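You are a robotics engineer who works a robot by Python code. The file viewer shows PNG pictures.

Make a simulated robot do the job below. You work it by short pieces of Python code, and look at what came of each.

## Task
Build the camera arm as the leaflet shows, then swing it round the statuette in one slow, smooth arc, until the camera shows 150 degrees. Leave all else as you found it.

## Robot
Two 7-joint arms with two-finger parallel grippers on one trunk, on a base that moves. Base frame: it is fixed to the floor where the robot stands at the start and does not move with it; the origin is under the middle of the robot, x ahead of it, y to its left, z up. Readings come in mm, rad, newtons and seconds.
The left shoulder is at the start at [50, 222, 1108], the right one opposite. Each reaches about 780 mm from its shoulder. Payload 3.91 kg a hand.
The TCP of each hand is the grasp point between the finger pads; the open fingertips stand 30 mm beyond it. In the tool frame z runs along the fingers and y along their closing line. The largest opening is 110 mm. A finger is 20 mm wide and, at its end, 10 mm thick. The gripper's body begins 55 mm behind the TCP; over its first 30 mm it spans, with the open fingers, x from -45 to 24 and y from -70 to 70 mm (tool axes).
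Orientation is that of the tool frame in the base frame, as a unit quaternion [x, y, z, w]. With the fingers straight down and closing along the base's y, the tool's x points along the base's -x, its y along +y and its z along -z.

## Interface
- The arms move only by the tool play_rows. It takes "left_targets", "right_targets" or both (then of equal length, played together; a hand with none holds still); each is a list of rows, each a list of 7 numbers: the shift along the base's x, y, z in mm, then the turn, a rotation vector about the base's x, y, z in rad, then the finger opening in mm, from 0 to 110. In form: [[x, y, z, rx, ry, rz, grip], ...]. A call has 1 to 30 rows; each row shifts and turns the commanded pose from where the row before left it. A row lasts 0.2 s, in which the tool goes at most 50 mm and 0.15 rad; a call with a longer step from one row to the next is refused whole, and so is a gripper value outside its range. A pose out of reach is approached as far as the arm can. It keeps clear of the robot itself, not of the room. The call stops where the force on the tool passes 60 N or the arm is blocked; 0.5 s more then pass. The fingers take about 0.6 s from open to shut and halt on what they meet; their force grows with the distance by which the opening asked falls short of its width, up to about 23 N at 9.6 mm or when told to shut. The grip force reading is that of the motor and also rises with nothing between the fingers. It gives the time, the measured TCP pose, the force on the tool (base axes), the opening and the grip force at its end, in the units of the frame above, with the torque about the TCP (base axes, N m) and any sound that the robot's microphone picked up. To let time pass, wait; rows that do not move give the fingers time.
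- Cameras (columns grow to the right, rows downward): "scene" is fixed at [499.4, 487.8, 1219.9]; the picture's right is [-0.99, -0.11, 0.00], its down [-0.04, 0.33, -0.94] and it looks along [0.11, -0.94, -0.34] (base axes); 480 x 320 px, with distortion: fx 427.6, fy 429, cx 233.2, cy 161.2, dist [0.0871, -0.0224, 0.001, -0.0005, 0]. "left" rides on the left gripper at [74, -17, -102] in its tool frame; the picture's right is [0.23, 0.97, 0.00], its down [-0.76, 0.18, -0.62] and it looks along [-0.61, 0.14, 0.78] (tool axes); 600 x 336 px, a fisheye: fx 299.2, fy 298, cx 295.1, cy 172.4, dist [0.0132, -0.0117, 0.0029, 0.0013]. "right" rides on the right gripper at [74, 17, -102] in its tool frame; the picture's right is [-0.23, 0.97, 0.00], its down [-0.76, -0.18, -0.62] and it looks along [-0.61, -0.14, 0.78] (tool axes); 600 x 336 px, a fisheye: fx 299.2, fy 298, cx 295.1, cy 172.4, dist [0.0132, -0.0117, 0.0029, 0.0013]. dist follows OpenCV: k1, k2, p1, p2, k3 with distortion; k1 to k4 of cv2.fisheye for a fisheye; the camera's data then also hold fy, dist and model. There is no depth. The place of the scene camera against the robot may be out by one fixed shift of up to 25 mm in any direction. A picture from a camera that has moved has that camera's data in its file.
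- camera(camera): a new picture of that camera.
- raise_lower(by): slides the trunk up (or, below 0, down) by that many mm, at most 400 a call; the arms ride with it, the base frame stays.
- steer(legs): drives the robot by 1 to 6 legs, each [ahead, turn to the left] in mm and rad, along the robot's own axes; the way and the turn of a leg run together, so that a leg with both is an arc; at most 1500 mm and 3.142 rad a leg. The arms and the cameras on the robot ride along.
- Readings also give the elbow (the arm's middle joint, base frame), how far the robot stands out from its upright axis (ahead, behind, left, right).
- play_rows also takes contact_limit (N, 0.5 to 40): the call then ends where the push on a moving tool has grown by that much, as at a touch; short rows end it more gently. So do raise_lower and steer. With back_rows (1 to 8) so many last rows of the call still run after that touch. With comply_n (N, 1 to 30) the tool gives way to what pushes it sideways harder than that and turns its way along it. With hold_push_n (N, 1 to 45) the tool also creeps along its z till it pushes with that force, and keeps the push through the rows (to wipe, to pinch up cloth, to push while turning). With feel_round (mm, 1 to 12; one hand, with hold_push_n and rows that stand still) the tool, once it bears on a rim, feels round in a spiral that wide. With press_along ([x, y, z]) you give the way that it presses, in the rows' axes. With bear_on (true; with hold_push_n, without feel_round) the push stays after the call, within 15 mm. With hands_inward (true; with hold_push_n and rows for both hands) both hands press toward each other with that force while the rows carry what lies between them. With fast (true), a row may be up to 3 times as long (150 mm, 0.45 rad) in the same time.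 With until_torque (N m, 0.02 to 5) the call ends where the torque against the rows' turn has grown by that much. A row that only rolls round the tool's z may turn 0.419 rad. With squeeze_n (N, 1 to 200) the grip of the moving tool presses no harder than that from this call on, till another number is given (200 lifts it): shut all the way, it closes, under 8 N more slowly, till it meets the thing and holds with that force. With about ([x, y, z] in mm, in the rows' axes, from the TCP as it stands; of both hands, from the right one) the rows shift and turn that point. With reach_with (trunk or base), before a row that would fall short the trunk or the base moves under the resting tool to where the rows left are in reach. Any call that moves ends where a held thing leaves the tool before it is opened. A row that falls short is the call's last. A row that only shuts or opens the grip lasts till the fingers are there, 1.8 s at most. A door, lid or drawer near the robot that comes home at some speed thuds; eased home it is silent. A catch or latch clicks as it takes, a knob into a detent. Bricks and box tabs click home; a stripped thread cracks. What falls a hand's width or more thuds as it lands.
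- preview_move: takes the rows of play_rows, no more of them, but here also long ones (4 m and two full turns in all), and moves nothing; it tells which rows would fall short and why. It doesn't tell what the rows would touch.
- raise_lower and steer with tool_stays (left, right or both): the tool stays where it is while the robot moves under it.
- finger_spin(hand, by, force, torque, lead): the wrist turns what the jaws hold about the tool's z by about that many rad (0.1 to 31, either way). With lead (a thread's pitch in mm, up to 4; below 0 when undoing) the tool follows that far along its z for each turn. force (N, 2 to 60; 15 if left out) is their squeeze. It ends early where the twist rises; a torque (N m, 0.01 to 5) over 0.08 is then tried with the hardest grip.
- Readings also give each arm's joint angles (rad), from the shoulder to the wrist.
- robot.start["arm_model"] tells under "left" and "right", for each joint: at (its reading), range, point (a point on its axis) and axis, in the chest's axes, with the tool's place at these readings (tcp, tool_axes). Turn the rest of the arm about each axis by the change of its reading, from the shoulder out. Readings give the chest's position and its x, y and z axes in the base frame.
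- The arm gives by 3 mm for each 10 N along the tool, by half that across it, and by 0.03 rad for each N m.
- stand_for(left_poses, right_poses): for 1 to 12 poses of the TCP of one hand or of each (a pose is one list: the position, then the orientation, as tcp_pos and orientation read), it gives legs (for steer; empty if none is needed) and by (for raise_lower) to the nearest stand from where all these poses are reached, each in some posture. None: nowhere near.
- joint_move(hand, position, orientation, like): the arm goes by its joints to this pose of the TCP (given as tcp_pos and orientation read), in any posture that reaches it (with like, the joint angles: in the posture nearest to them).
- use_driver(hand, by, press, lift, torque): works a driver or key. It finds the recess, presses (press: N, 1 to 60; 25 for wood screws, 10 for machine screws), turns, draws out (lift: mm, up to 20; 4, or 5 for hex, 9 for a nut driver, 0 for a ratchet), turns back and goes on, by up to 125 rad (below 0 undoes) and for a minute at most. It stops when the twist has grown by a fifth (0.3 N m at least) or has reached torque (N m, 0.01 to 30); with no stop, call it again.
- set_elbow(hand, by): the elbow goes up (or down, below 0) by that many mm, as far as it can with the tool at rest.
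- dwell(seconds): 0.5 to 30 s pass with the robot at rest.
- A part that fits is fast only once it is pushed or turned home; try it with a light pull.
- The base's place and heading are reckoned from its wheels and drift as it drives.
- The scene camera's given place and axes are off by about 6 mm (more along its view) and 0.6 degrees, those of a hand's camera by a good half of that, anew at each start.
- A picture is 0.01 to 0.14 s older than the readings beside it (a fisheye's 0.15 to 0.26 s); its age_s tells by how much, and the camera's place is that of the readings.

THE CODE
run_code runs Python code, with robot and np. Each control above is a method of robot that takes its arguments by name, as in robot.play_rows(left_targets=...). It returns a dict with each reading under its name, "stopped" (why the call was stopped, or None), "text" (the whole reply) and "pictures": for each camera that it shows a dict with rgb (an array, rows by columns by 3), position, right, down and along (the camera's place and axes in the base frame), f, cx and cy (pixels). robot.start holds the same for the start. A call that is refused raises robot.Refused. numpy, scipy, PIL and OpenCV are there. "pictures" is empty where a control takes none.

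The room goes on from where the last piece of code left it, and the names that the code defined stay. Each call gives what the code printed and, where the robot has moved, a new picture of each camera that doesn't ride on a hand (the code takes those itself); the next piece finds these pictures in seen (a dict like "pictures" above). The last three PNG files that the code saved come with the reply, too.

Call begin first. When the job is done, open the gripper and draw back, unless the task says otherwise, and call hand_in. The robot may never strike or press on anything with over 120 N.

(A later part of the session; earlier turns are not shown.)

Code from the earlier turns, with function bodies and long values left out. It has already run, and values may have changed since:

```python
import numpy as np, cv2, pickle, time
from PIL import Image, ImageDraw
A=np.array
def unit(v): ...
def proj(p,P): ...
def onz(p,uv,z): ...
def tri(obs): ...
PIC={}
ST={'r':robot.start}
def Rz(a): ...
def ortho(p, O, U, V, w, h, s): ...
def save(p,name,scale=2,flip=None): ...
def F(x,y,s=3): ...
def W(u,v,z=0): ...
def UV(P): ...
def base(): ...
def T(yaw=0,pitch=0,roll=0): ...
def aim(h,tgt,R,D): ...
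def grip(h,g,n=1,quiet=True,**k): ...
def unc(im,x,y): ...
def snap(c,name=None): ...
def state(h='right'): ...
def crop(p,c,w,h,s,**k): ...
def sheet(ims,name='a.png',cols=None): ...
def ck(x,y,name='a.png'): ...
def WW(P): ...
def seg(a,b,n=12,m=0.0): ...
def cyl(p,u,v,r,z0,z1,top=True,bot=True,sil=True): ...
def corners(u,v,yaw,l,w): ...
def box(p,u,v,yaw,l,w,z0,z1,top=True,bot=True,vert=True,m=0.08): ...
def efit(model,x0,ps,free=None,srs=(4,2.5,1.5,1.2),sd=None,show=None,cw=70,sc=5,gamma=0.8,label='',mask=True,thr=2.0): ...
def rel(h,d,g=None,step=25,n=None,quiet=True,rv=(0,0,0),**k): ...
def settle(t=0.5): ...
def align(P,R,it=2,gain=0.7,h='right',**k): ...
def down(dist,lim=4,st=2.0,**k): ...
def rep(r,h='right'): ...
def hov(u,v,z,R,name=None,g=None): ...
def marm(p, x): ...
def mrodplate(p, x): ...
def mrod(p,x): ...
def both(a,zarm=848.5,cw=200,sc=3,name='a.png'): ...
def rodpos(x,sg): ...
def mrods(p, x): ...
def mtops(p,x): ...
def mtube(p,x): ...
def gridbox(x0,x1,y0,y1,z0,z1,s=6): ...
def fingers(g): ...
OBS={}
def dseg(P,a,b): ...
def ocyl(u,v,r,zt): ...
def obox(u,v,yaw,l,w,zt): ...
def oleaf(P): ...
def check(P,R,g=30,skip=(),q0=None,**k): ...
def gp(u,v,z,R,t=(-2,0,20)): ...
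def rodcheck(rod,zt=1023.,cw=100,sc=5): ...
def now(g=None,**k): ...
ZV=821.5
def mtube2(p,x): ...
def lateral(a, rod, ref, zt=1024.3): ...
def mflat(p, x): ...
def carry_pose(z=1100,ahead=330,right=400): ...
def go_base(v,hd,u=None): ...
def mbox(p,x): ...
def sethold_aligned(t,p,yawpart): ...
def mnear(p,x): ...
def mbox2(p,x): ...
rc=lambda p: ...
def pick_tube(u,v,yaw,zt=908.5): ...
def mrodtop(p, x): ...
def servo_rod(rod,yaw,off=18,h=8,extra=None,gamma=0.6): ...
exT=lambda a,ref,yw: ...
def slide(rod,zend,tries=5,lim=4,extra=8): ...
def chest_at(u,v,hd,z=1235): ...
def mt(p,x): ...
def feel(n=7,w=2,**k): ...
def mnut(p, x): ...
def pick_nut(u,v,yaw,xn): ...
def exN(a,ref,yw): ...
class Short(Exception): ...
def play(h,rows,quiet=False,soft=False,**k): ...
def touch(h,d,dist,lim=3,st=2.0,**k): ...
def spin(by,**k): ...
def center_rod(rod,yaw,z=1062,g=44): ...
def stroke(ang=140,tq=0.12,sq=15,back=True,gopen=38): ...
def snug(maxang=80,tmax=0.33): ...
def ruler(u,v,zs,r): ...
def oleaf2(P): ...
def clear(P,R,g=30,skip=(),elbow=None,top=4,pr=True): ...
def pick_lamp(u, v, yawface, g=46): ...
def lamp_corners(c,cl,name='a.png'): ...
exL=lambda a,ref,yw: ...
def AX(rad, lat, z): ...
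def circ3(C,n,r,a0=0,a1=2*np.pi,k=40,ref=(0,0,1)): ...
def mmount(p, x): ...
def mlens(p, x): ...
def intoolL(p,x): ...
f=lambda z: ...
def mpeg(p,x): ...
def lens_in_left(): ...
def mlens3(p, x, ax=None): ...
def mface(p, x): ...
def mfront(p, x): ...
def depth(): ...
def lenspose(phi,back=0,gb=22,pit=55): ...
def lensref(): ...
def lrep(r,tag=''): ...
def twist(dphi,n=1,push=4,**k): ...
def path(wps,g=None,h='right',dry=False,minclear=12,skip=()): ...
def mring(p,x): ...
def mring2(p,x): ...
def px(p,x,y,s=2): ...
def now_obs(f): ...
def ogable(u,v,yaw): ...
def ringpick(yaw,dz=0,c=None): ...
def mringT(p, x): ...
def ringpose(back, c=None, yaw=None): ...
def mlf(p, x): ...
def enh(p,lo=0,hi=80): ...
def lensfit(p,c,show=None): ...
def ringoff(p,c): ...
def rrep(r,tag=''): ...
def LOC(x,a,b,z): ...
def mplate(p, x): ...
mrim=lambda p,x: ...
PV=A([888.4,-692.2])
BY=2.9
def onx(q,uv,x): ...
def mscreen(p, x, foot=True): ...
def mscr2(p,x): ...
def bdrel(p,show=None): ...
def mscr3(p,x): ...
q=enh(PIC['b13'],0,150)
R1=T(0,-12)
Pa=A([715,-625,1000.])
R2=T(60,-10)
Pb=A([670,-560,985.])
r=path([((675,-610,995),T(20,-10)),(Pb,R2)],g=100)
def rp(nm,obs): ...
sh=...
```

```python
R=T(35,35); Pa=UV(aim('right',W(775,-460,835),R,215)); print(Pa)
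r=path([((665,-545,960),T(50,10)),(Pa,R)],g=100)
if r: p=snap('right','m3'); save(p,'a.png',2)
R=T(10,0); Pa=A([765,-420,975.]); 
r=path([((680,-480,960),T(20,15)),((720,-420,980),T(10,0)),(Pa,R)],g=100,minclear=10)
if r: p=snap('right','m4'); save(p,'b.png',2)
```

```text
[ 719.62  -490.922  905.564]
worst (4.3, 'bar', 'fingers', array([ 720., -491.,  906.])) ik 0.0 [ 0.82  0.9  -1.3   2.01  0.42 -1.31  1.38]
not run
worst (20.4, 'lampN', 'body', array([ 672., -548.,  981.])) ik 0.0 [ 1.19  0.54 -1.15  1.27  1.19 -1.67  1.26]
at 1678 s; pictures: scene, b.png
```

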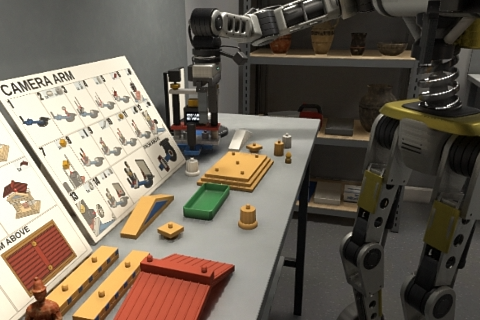

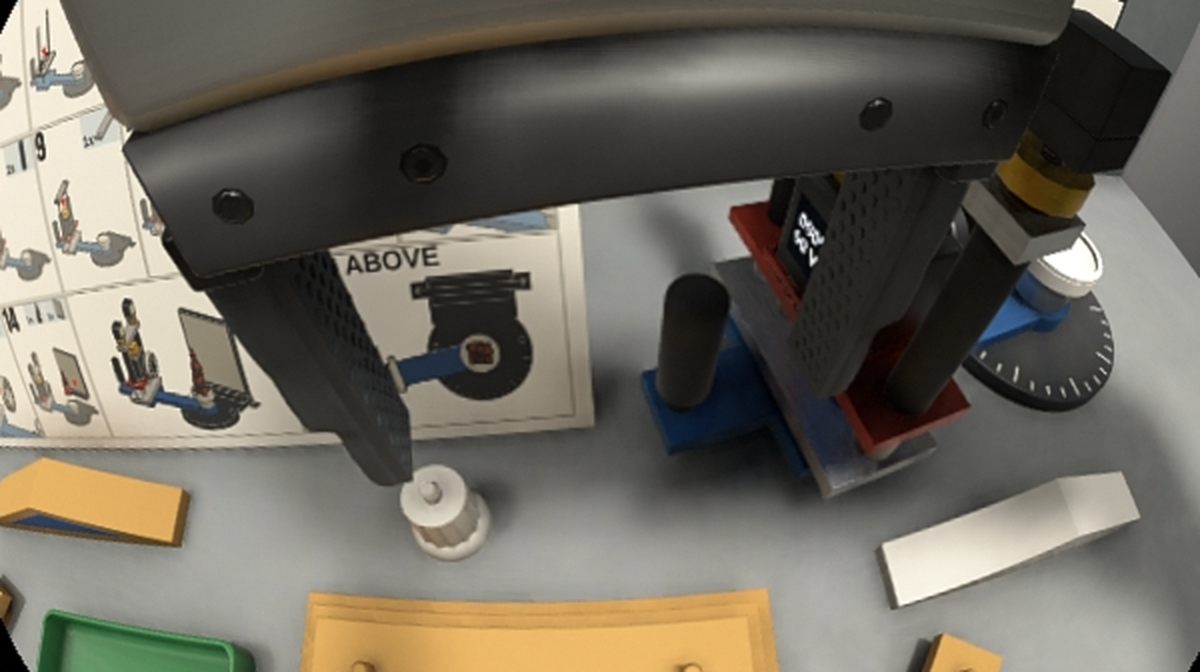

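```python
sh=[crop(enh(PIC[n],0,g),proj(PIC[n],W(*c)[None])[0],60,60,8) for n,c,g in [('m4',(812,-440,840),120),('m1',(812,-440,840),170),('m4',(738,-478,832),255),('m1',(738,-478,832),255),('m2',(738,-478,832),200),('r10',(738,-478,832),220)]]
sheet(sh,'a.png',3)
```

```text
at 1678 s; pictures: a.png
```

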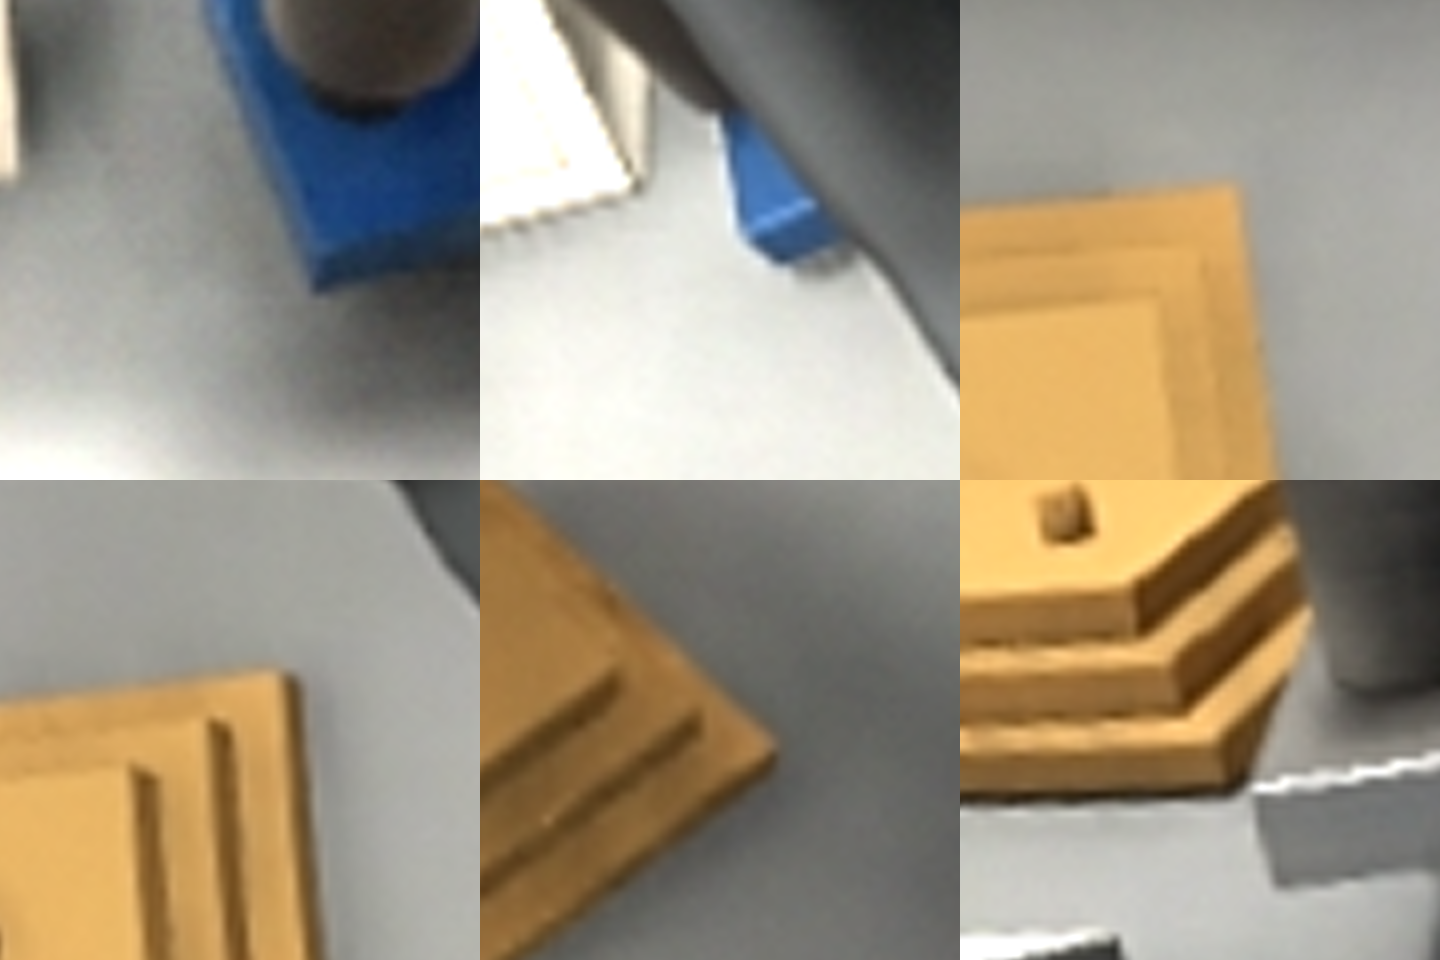

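```python
def pr(nm,X,e=None):
    d=X[:2]-PV; print(nm,X.round(1),'rad %.1f ang %.1f'%(np.linalg.norm(d),np.degrees(np.arctan2(-d[0],d[1]))),'' if e is None else np.abs(e).max())
for nm,cl in [('tip top',[(312,258),(750,234)]),('tip bot',[(318,293),(780,263)]),('s1',[(1238,184),(280,672),(776,742),(1220,742)]),('s2',[(1198,246),(208,718),(696,708),(1172,660)]),('s3',[(1160,298),(132,764),(618,655),(1133,586)])]:
    X,e=tri([ck(*c) for c in cl]); pr(nm,UV(X),e)
sh=[]
def mhandle(p,x): return cyl(p,x[0],x[1],x[2],x[3],x[4],bot=False)
hd=efit(mhandle,[831,-454,12,870,919],[enh(PIC['m4'],0,120),enh(PIC['d1'],0,120)],free=[0,1,2,4],show=sh,cw=110,sc=4); pr('handle',A([hd[0],hd[1],hd[4]]))
def mgable(p,x):
    L=lambda a,b,z:LOC(x,a,b,z); h,w,ze,za=x[3:7]; o=[]
    for s in (1,-1):
        o.append(seg(L(s*h,-w,ze),L(s*h,w,ze),10,.12))
        for t in (1,-1): o.append(seg(L(s*h,t*w,ze),L(0,t*w,za),20,.08))
    return o
xg=efit(mgable,[746,-624.5,93,85,15,829,859],[PIC[n] for n in ('m1','m2','m4','d1','b12')],show=sh,cw=180,sc=2.5)
def mcap(p,x): return box(p,x[0],x[1],x[2],x[3],x[3],x[4]-6,x[4],bot=False,vert=False)
xc=efit(mcap,[686,-561,55,32,838],[PIC[n] for n in ('m1','m2','d1','b12','r3')],show=sh,cw=75,sc=6)
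sheet([s.resize((440,440)) for s in sh],'a.png',4)
```

```text
tip top [ 808.  -447.4  843.3] rad 257.7 ang 18.2 1.0
tip bot [ 806.7 -448.5  836.5] rad 257.0 ang 18.5 0.6
s1 [ 743.6 -484.1  829.6] rad 253.5 ang 34.8 1.0
s2 [ 736.1 -477.   838.1] rad 263.6 ang 35.3 1.4
s3 [ 729.8 -470.   846.8] rad 273.0 ang 35.5 0.6
 [ 829.9  -455.05   11.64  870.    917.63] med 0.16
handle [ 829.9 -455.1  917.6] rad 244.3 ang 13.9 
 [ 745.28 -625.08   92.89   85.12   15.09  830.18  862.33] med 0.23
Traceback (most recent call last):
  File "code219", line 14, in <module>
    xg=efit(mgable,[746,-624.5,93,85,15,829,859],[PIC[n] for n in ('m1','m2','m4','d1','b12')],show=sh,cw=180,sc=2.5)
  File "code26", line 86, in efit
    show.append(crop(p,c,cw,cw,sc,lines=Ls,gamma=gamma))
                ~~~~^^^^^^^^^^^^^^^^^^^^^^^^^^^^^^^^^^^
  File "code26", line 5, in crop
    im=_crop(p,c,w,h,s,**k); im.p=p; return im
  File "code21", line 21, in crop
    a=cv2.warpAffine(p['rgb'],M,(w*s,h*s),flags=cv2.INTER_CUBIC|cv2.WARP_INVERSE_MAP)
cv2.error: OpenCV(4.12.0) :-1: error: (-5:Bad argument) in function 'warpAffine'
> Overload resolution failed:
>  - Can't parse 'dsize'. Sequence item with index 0 has a wrong type
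>  - Can't parse 'dsize'. Sequence item with index 0 has a wrong type
at 1678 s; pictures: none, as the robot has not moved
```

```python
sh=[]
xg=efit(mgable,[745.28,-625.08,92.89,85.12,15.09,830.18,862.33],[PIC[n] for n in ('m1','m2','m4','d1','b12')],show=sh,cw=200,sc=2,srs=(2,1.5,1.2))
def mcap(p,x): return box(p,x[0],x[1],x[2],x[3],x[3],x[4]-6,x[4],bot=False,vert=False)
xc=efit(mcap,[685,-560,55,32,839],[PIC[n] for n in ('m1','m2','d1','b12','r3')],show=sh,cw=80,sc=5)
sheet([s.resize((400,400)) for s in sh],'a.png',4)
def to_rig(uv,pv=None,by=None):
    pv=PV if pv is None else pv; by=BY if by is None else by
    return Rz(-by).apply(np.r_[A(uv[:2])-pv,0])[:2]
HOME={'gable':(to_rig(xg),xg[2]-BY),'cap':(to_rig(xc),xc[2]-BY),'colW':(to_rig([608.5,-628]),0),'colY':(to_rig([615.5,-556]),0),'step1':(to_rig([743.6,-484.1]),0)}
GAB0=xg.copy(); CAP0=xc.copy(); PV0=PV.copy(); print(HOME)
print([l for l in ST['r']['text'].split('\n') if 'stands out' in l or 'trunk' in l]); print(base(),UV([*base()[:2],0]))
print([k for k in PIC.keys()][80:])
```

```text
[ 745.29 -625.08   92.89   85.11   15.1   830.2   862.37] med 0.22
 [ 686.04 -559.46   56.12   32.59  837.85] med 0.23
{'gable': (array([-139.531,   74.279]), np.float64(89.98964787802933)), 'cap': (array([-195.381,  142.811]), np.float64(53.21630412441954)), 'colW': (array([-276.293,   78.279]), 0), 'colY': (array([-265.66 ,  149.832]), 0), 'step1': (array([-134.086,  215.159]), 0)}
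['trunk travel left (down, up): [-475.0, 7.0]', 'stands out: [592.0, 293.0, 561.0, 434.0]']
[ 154.2   -692.       0.673] [ 245.528 -665.1      0.   ]
['Q3', 'Q4', 'thread', 'K0', 'K1', 'K2', 'N0', 'N1', 'M0', 'M1', 'M2', 'camtop', 'B0', 'B1', 'E3', 'E4', 'E5', 'U0', 'U1', 'U2', 'U3', 'V0', 'V1', 'E6', 'E7', 'Nu0', 'Nu1', 'Nu2', 'E8', 'E9', 'E10', 'LN0', 'LN1', 'E11', 'E12', 'La0', 'La1', 'La2', 'E13', 'Lb0', 'Lb1', 'E14', 'lg110', 'lg36', 'll0', 'll1', 'lens0', 'l2', 'l3', 's_disp', 'l4', 'r7', 'r8', 'r9', 'r10', 'p1', 'p2', 'p3', 'b1', 'b2', 'b3', 'b4', 'b5', 'b6', 'b7', 'b8', 'b9', 'b10', 'b11', 'b12', 'b13', 'm1', 'm2', 'm4']
at 1678 s; pictures: a.png
```

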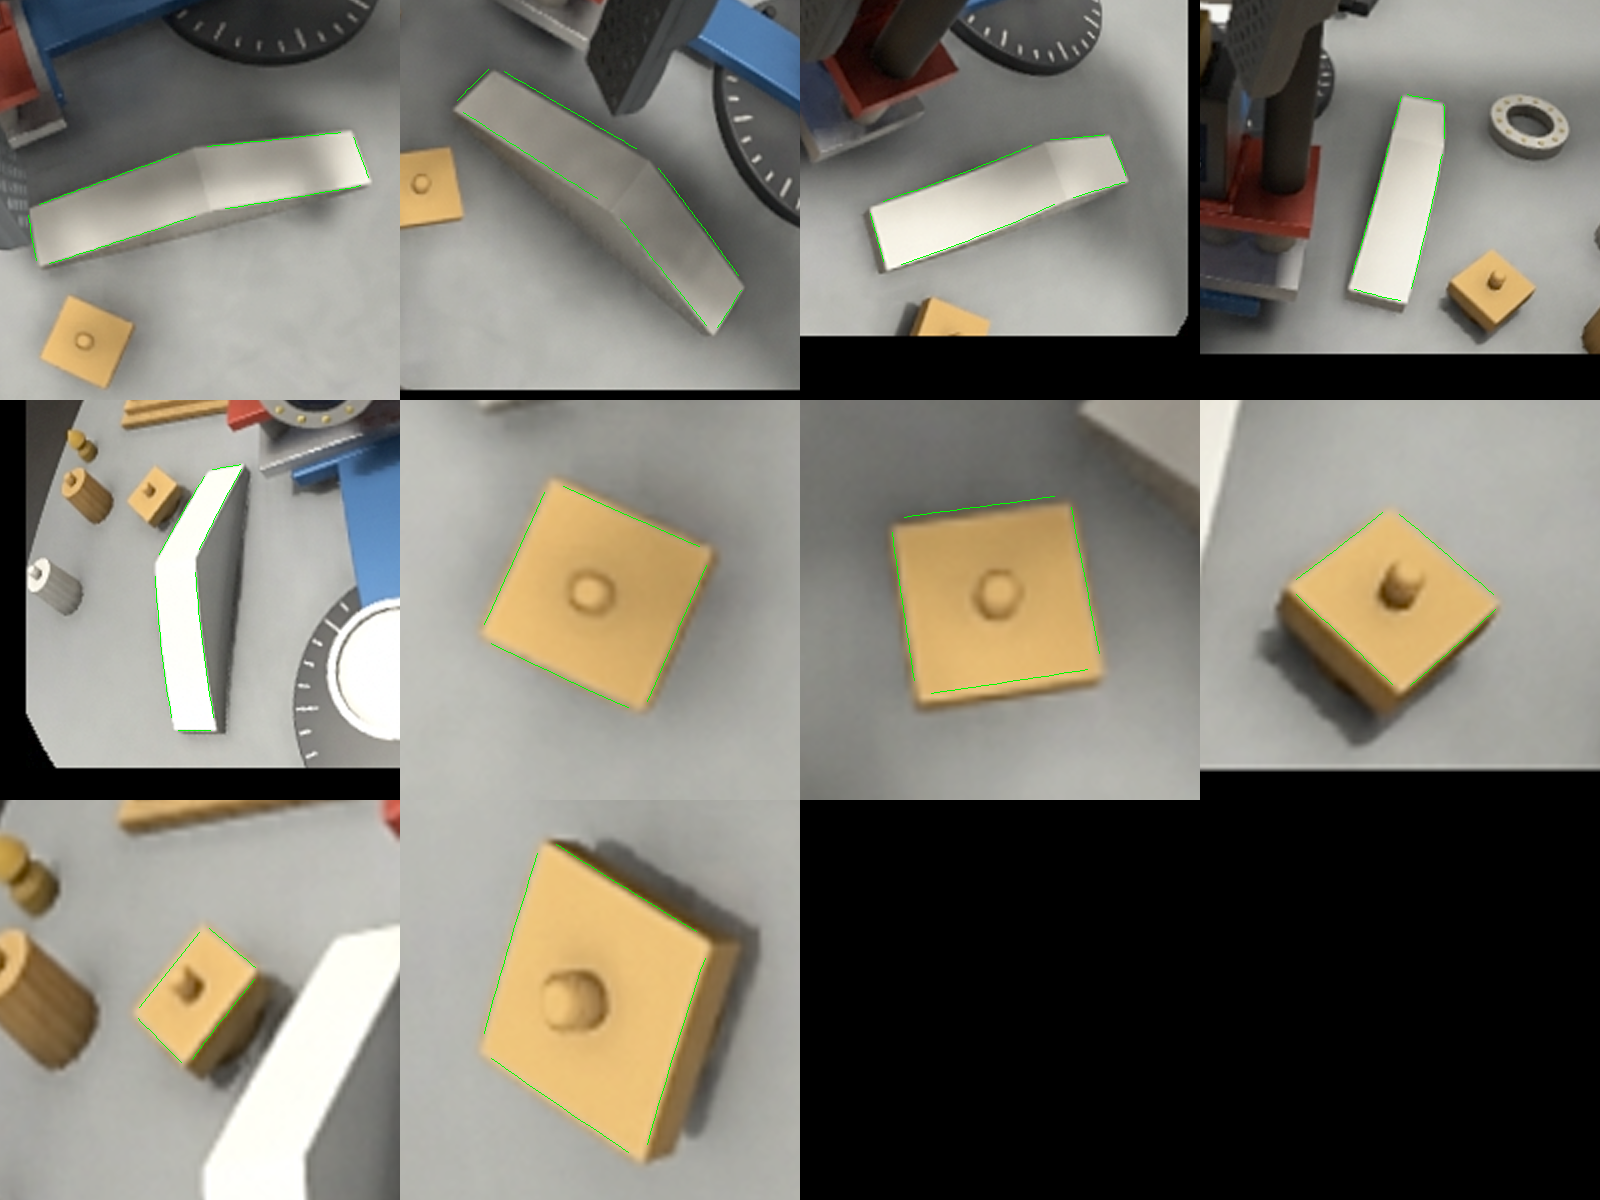

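```python
Pc=UV(carry_pose(1115,330,400)); print(Pc)
r=path([((720,-430,1040),T(10,0)),((715,-480,1115),T(5,0)),(Pc,T(0,0))],g=80)
if r:
    r=go_base(-100,90,u=240); state()
    p=snap('right','st0'); save(p,'a.png',2)
```

```text
[ 762.68  -703.234 1115.   ]
worst (28.1, 'lampN', 'body', array([ 758., -423.,  988.])) ik 0.1 [ 1.18  1.53 -0.91  2.03  1.68 -1.81  1.32]
base uv [230.731 -96.657] hd 90.72 None stands [393.0, 293.0, 560.0, 580.0]
uvz [ 628.591  244.628 1114.5  ] q [ 1.44   1.529 -1.192  2.032  1.677 -1.799  1.319] elbow [ 748.457  -10.512 1238.   ] chest z 1235.4
at 1688 s; pictures: scene, a.png
```

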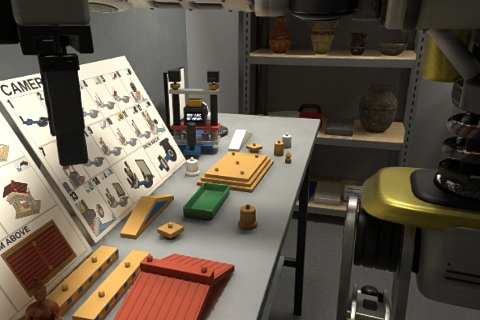

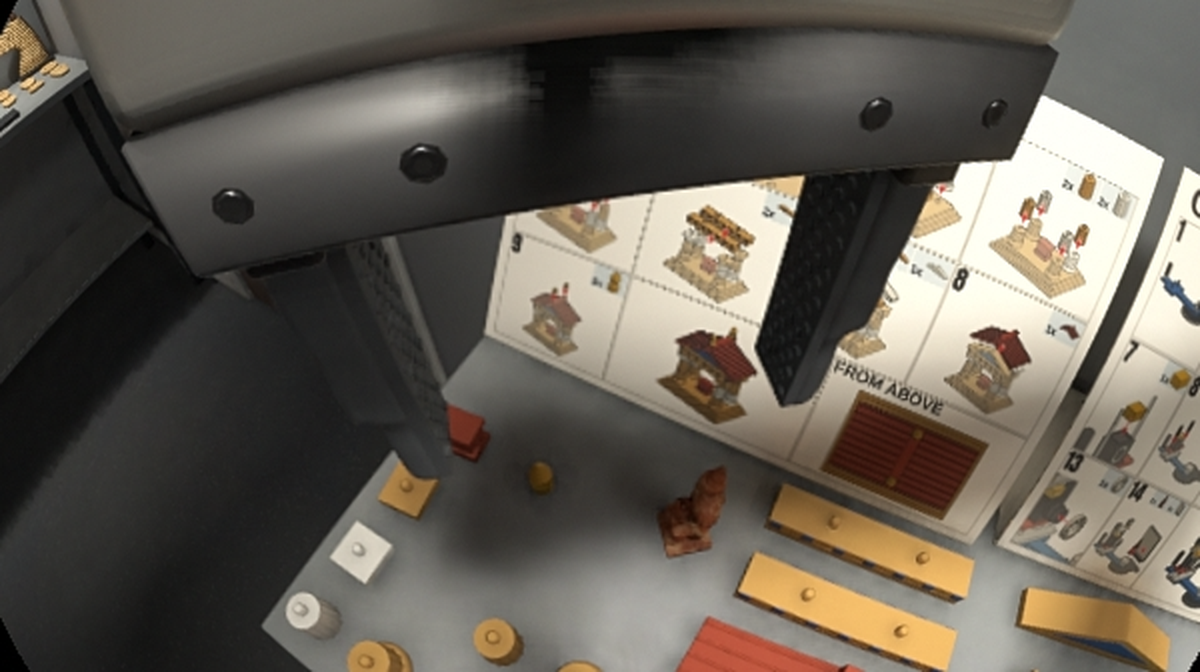

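```python
p=PIC['st0']
for nm,c,z in [('base c1',(668,557),ZV),('base c2',(712,549),ZV),('top',(720,467),922),('leaf L',(486,335),ZV),('leaf R',(975,543),ZV),('leaf topR',(1162,157),1095),('beam1',(786,484),840),('beam2',(756,553),840),('finial',(541,478),835)]:
    print(nm,UV(onz(p,F(*c,2),z)).round(1))
```

```text
base c1 [683.2 230.3 821.5]
base c2 [703.  207.3 821.5]
top [710.8 224.2 922. ]
leaf L [767.3 449.  821.5]
leaf R [797.7  25.6 821.5]
leaf topR [ 912.8   53.9 1095. ]
beam1 [763.3 183.2 840. ]
beam2 [708.  180.6 840. ]
finial [682.8 330.8 835. ]
at 1688 s; pictures: none, as the robot has not moved
```

```python
OBS_RIG=dict(OBS)
def oleaf2(P):
    a=(P[:,0]-783)*np.cos(np.radians(4.1))+(P[:,1]-224)*np.sin(np.radians(4.1))
    n=np.maximum((a-2)*-0.866+(P[:,2]-828)*0.5,0); return np.sqrt(n**2+np.maximum(P[:,2]-1095,0)**2)
OBS={'table':OBS_RIG['table'],'leaflet':now_obs(oleaf2),'stat':now_obs(ocyl(710,224,22,925)),'low':now_obs(lambda P: np.maximum(P[:,2]-875,0))}
STT=A([710,224,870.])
for n,R,D,f in [('st1',T(45,20),235,'a.png'),('st2',T(-10,25),235,'b.png'),('st3',T(-55,15),235,'c.png')]:
    Pa=UV(aim('right',W(*STT),R,D)); print(n,Pa.round(),end=' ')
    r=path([(Pa,R)],g=100)
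    if r: p=snap('right',n); crop(p,proj(p,W(*STT)[None])[0],200,170,5,gamma=0.65).save(f)
```

```text
st1 [664. 190. 969.] worst (38.4, 'stat', 'fingers', array([664., 190., 969.])) ik 0.0 [ 1.14  1.82 -1.58  2.35  0.96 -1.15  1.52]
st2 [648. 244. 964.] worst (35.3, 'stat', 'fingers', array([655., 219., 965.])) ik 0.0 [ 1.17  1.36 -1.48  2.06  1.09 -1.69  2.5 ]
st3 [690. 268. 973.] worst (36.5, 'stat', 'fingers', array([684., 265., 972.])) ik 0.0 [ 1.22  1.37 -1.43  1.72  1.41 -1.64  2.89]
at 1695 s; pictures: scene, a.png, b.png, c.png
```

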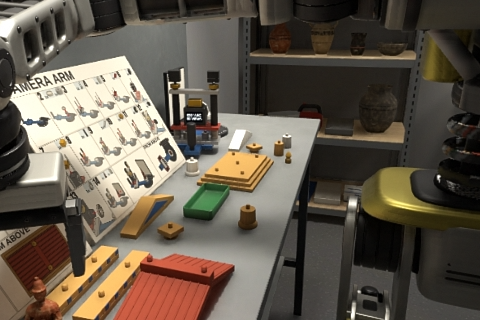

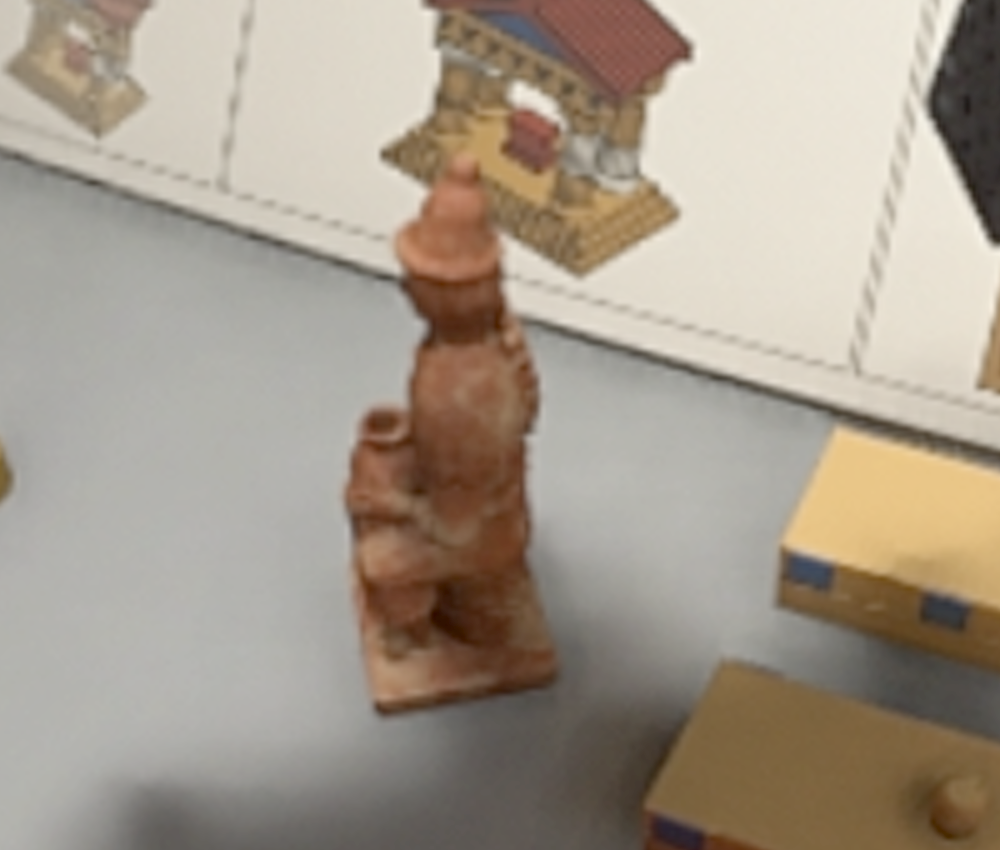

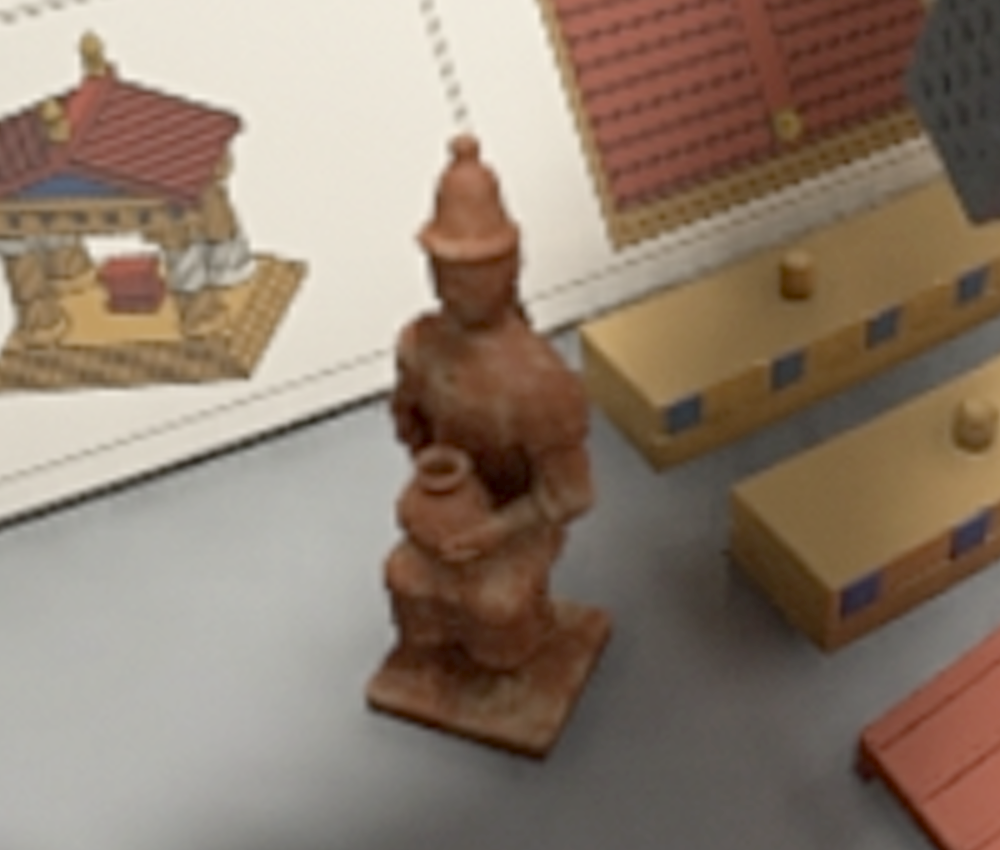

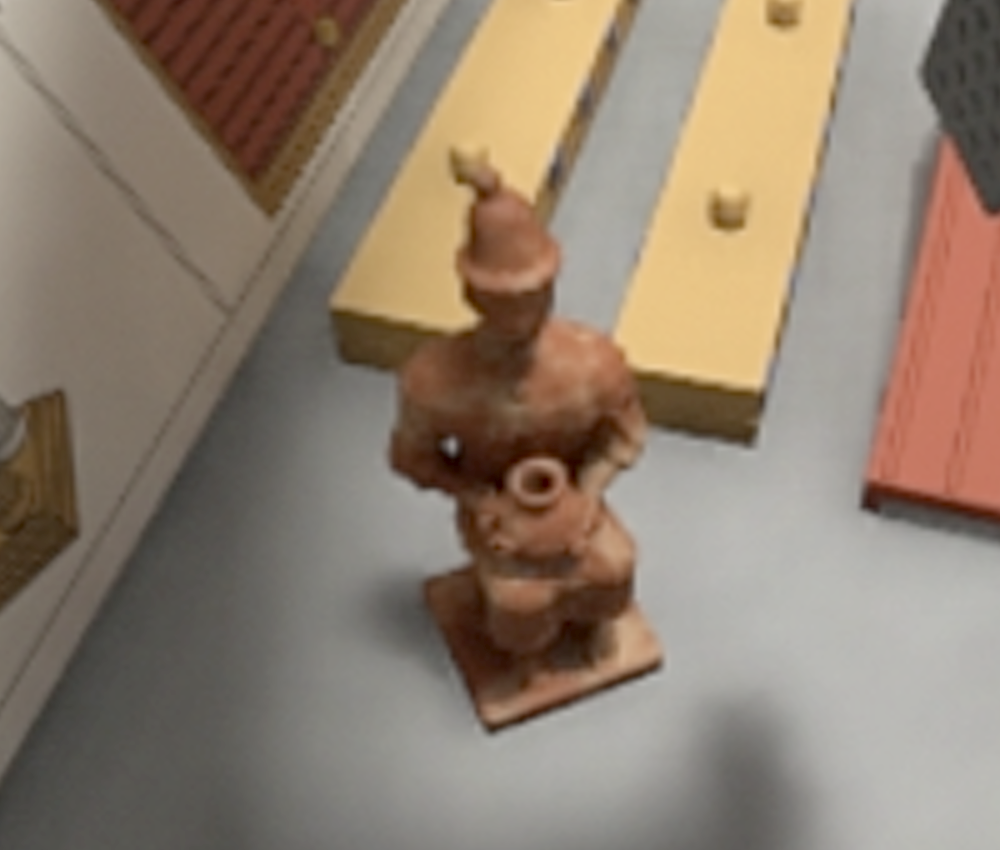

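```python
IM={n:crop(PIC[n],proj(PIC[n],W(*STT)[None])[0],200,170,5,gamma=0.65) for n in ('st1','st2','st3')}
def t3(nm,**obs):
    X,e=tri([(PIC[n],unc(IM[n],*c)) for n,c in obs.items()]); X=UV(X); print(nm,X.round(1),np.abs(e).max()); return X
top=t3('top',st1=(462,160),st2=(463,140),st3=(485,172))
jar=t3('jar',st1=(383,421),st2=(441,466),st3=(538,481))
FL=t3('front-left',st1=(377,703),st2=(546,745),st3=(662,654))
BL=t3('back-left',st1=(557,672),st2=(612,614))
FR=t3('front-right',st2=(367,694),st3=(490,718))
def mstat(p,x):
    C=corners(x[0],x[1],x[2],x[3],x[4]); c=UV(p['position']); out=[]
    for i in range(4):
        a,b=A(C[i]),A(C[(i+1)%4]); n=unit(np.r_[(a+b)/2-x[:2],0])[:2]
        if (c[:2]-a)@n>25: out.append(seg(C[i]+[ZV],C[(i+1)%4]+[ZV],16,.1)); 
        elif (c[:2]-a)@n>-45: out.append(seg(C[i]+[x[5]],C[(i+1)%4]+[x[5]],16,.1)[:]) if False else None
    return out
e1=FL-BL; e2=FL-FR; print(np.degrees(np.arctan2(e1[1],e1[0])),np.linalg.norm(e1),np.degrees(np.arctan2(e2[1],e2[0])),np.linalg.norm(e2)); Cs=(BL+FR)/2; print(Cs)
print('BR',UV(onz(PIC['st3'],unc(IM['st3'],424,586),FL[2])))
```

```text
top [708.9 224.3 921.6] 1.2
jar [698.7 236.3 875.2] 1.1
front-left [679.9 231.  826.4] 1.2
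back-left [700.9 209.3 825.2] 1.3
front-right [701.9 253.2 828.3] 0.7
134.0441029978945 30.19674990498671 -134.87201831498524 31.295424429385335
[701.411 231.255 826.786]
BR [723.289 231.463 826.395]
at 1695 s; pictures: none, as the robot has not moved
```

```python
SB=A([701.5,231.3,134.6])
fw=A([np.cos(np.radians(SB[2])),np.sin(np.radians(SB[2])),0]); lf=A([-fw[1],fw[0],0]); C0=A([SB[0],SB[1],0])
R=T(-38,38); Pa=UV(aim('right',W(708,224,875),R,215)); print(Pa)
r=path([(Pa+[0,0,15],T(-40,30)),(Pa,R)],g=100)
if r: p=snap('right','st4')
def gridim(im,s,w,h,x0,z0):
    im=Image.fromarray((255*(im/255.)**0.7).astype(np.uint8)); from PIL import ImageDraw; d=ImageDraw.Draw(im)
    for a in range(-40,41,10): d.line([((a-x0)*s,0),((a-x0)*s,h*s)],fill=(0,255,0) if a else (255,0,0),width=1); d.text(((a-x0)*s+2,2),str(a),fill=(0,0,255))
    for z in range(0,111,10): d.line([(0,(z0-z)*s),(w*s,(z0-z)*s)],fill=(0,255,0),width=1); d.text((2,(z0-z)*s+2),str(z),fill=(0,0,255))
    return im
s=8
a=gridim(ortho(PIC['st4'],W(*(C0-fw*9-lf*35+[0,0,ZV+110])),W(*lf),[0,0,-1],70,115,s),s,70,115,-35,110)
b=gridim(ortho(PIC['st1'],W(*(C0+lf*17-fw*35+[0,0,ZV+110])),W(*fw),[0,0,-1],70,115,s),s,70,115,-35,110)
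sheet([a,b],'a.png',2)
```

```text
[659.395 270.139 942.164]
worst (37.4, 'low', 'fingers', array([659., 270., 942.])) ik 0.0 [ 1.18  1.09 -1.53  1.66  1.17 -1.92  2.84]
at 1698 s; pictures: scene, a.png
```

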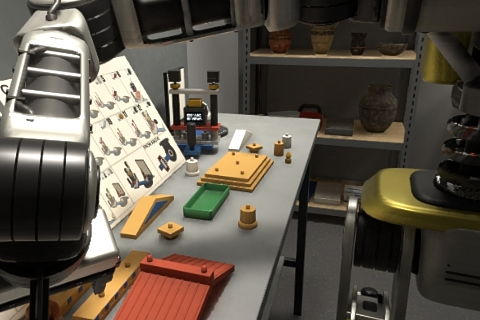

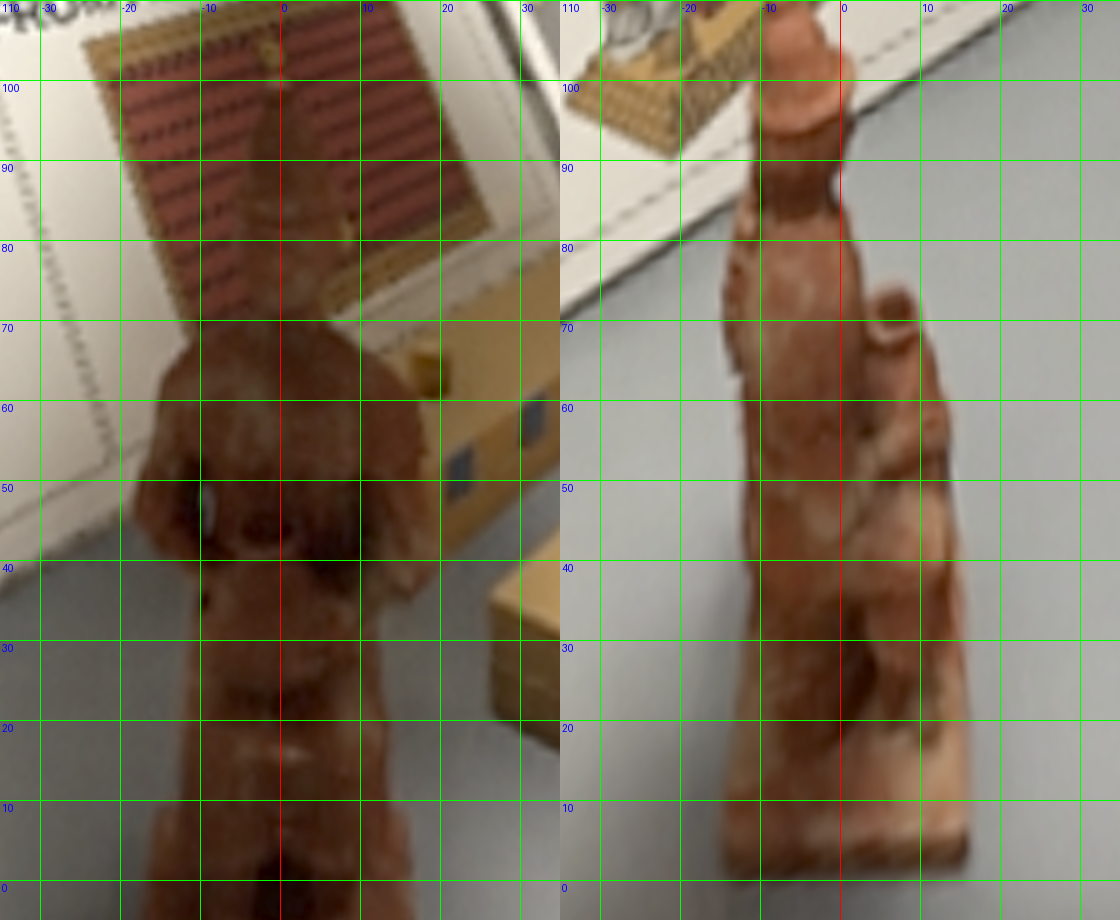

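```python
Gc=C0-fw*5+lf*1.0; R=T(SB[2]-180,0)
r=path([((665,265,975),T(-43,15)),((Gc[0],Gc[1],965),R)],g=66,minclear=8)
align(W(Gc[0],Gc[1],950),R); settle(); p=snap('right','st5')
def mstat(p,x):
    C=corners(x[0],x[1],x[2],30.4,31.2); z=x[3]
    # front edge (top and bottom) and the front halves of the side edges
    a,b=A(C[0]),A(C[3]); a2,b2=A(C[1]),A(C[2])
    return [seg([*a,z],[*b,z],18,.08),seg([*a,z+4],[*(a+(a2-a)*.45),z+4],8,.15),seg([*b,z+4],[*(b+(b2-b)*.45),z+4],8,.15)]
sh=[]; x=efit(mstat,[*SB,ZV],[p],free=[0,1,2],show=sh,cw=130,sc=6,srs=(2.5,1.5,1.2),gamma=.6); sheet(sh,'b.png',1); save(p,'a.png',2); print(UV(p['tcp']),Gc)
```

```text
worst (13.5, 'stat', 'fingers', array([704., 227., 965.])) ik 0.0 [ 1.19  1.66 -1.48  1.89  1.51 -1.29  2.61]
 [700.84 232.34 134.02 821.5 ] med 0.08
[703.352 227.743 950.121] [704.299 227.038   0.   ]
at 1705 s; pictures: scene, b.png, a.png
```

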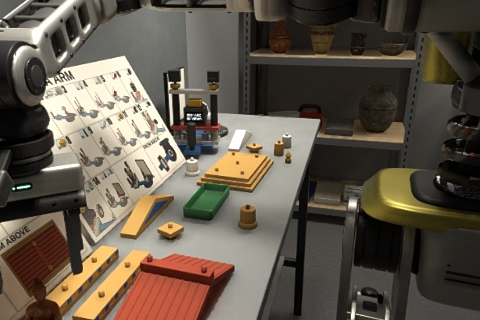

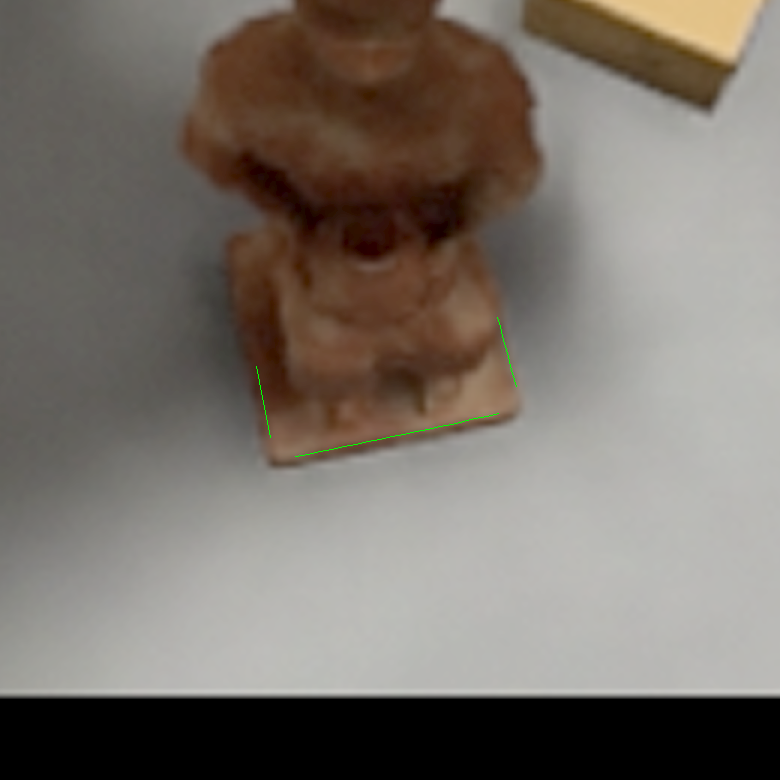

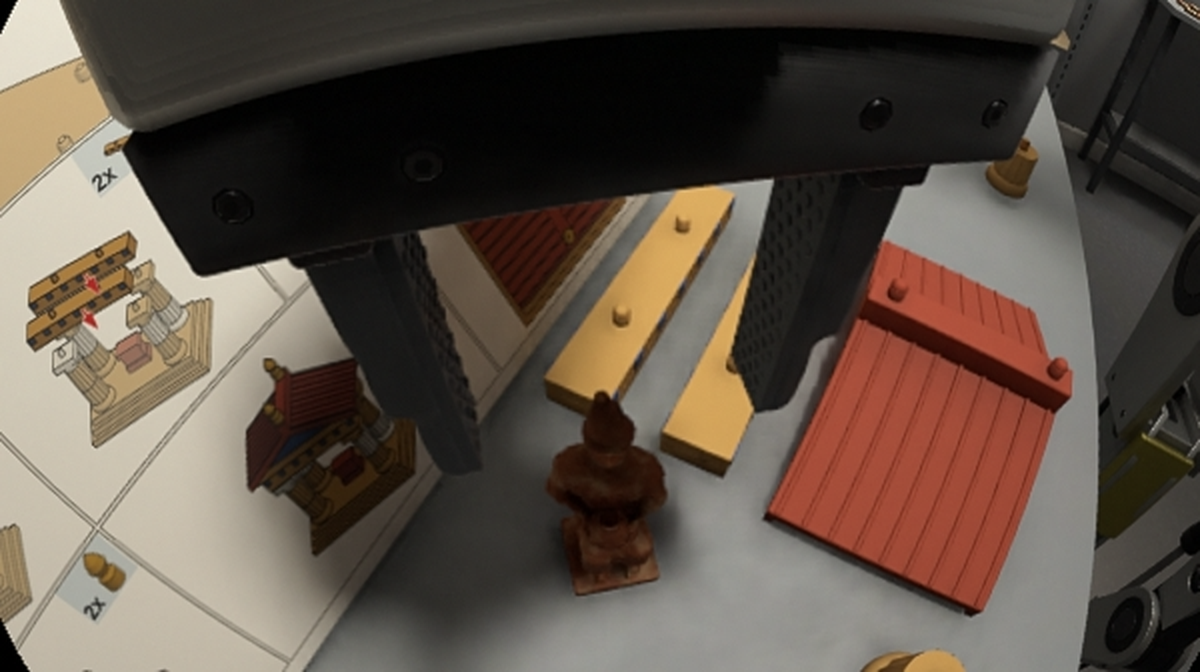

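```python
rel('right',[0,0,0],g=58); r=down(64,lim=2.5,st=4); r=settle()
p=snap('right','st6'); sh=[]; x=efit(mstat,[*SB,ZV],[p],free=[0,1,2],show=sh,cw=170,sc=5,srs=(2.5,1.5,1.2),gamma=.6); print(UV(p['tcp']))
s=8; o=p['tcp']; ty=p['R'].apply([0,-1,0]); 
a=gridim(ortho(p,A([o[0],o[1],ZV+110])-ty*35,ty,[0,0,-1],70,115,s),s,70,115,-35,110); a.save('a.png'); sheet(sh,'b.png',1)
```

```text
held [705.179 225.998 711.302] -135.8 [0.003 0.004] tcp z 884.4 F [ 0.9 -0.7 -0.2] T [-0.    0.01 -0.01] gap 58.3 
 [701.81 231.52 133.59 821.5 ] med 0.08
[705.128 226.445 885.022]
at 1710 s; pictures: scene, a.png, b.png
```

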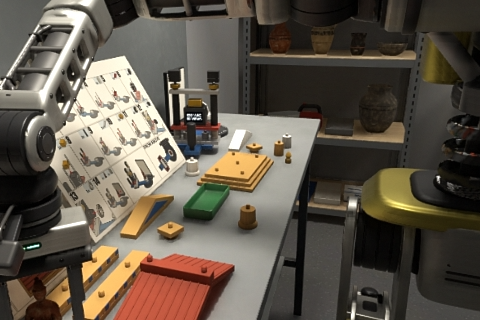

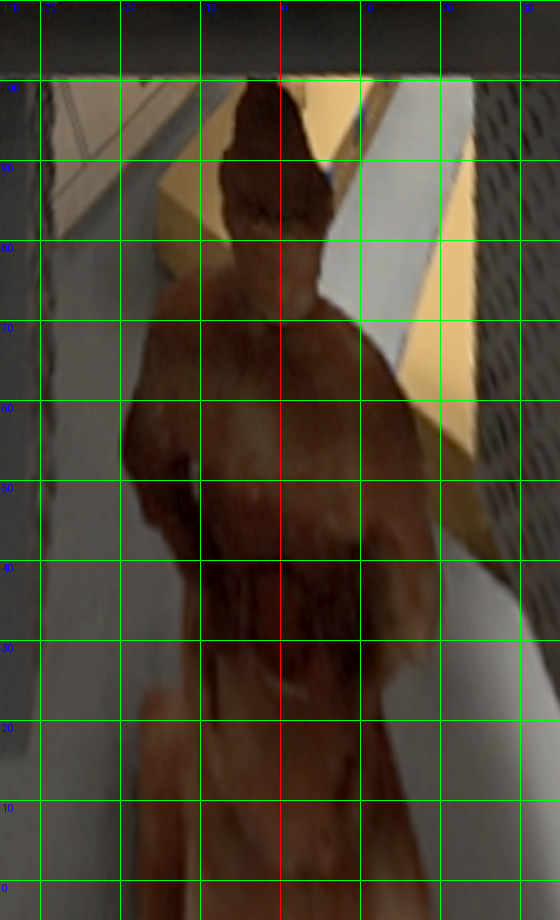

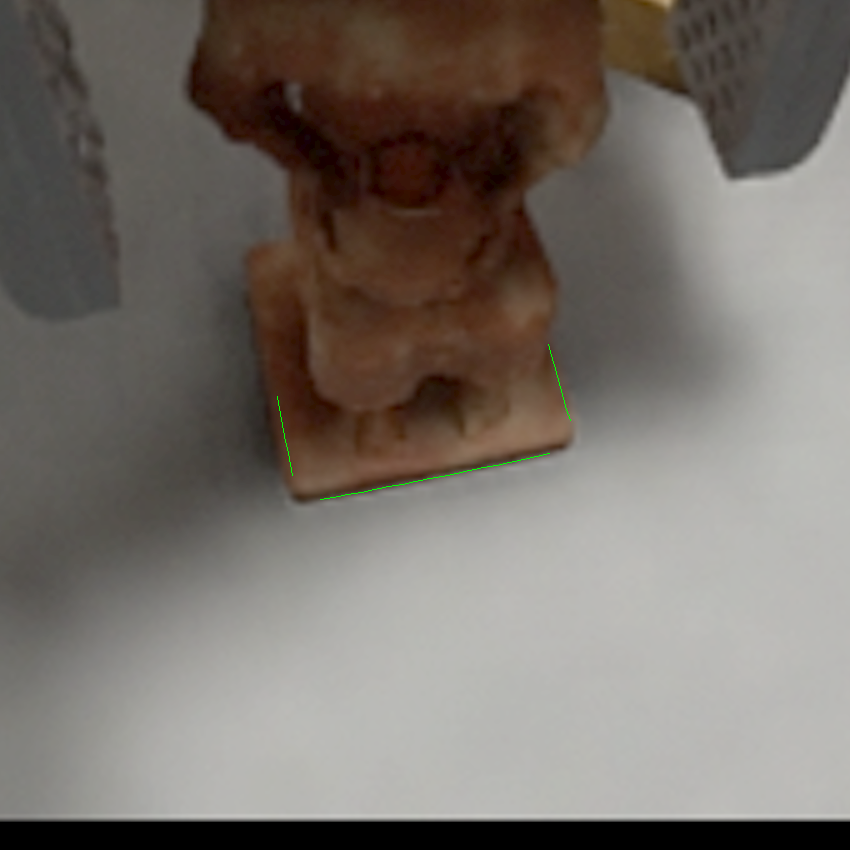

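```python
Cn=A([x[0],x[1],0]); Gn=Cn-fw*6.2+lf*0.9; d=Gn[:2]-UV(p['tcp'])[:2]; print(d)
rel('right',W(d[0],d[1],0),rv=[0,0,np.radians(-12)],n=3); settle(); state()
p=snap('right','st7'); sh=[]; x1=efit(mstat,[*SB,ZV],[p],free=[0,1,2],show=sh,cw=170,sc=4,srs=(2.5,1.5,1.2),gamma=.6)
grip('right',46,2); r=grip('right',0,5,squeeze_n=10); r=settle(); rep(r); print(r['right_grip_force'] if 'right_grip_force' in r else [k for k in r if 'grip' in k])
p=snap('right','st8'); x2=efit(mstat,x1,[p],free=[0,1,2],show=sh,cw=170,sc=4,srs=(2.5,1.5,1.2),gamma=.6); sheet(sh,'b.png',2); save(p,'a.png',2)
```

```text
[0.398 0.03 ]
uvz [704.328 226.311 885.5  ] q [ 1.025  1.557 -1.553  1.778  1.445 -1.058  2.836] elbow [ 753.772  -18.472 1222.1  ] chest z 1231.4
 [702.95 230.77 133.36 821.5 ] med 0.06
held [704.482 226.051 712.502] -148.1 [0.004 0.004] tcp z 885.6 F [0.1 0.9 0. ] T [ 0.   -0.02  0.04] gap 38.9 
8.4
 [701.52 231.18 132.47 821.5 ] med 0.08
at 1714 s; pictures: scene, b.png, a.png
```

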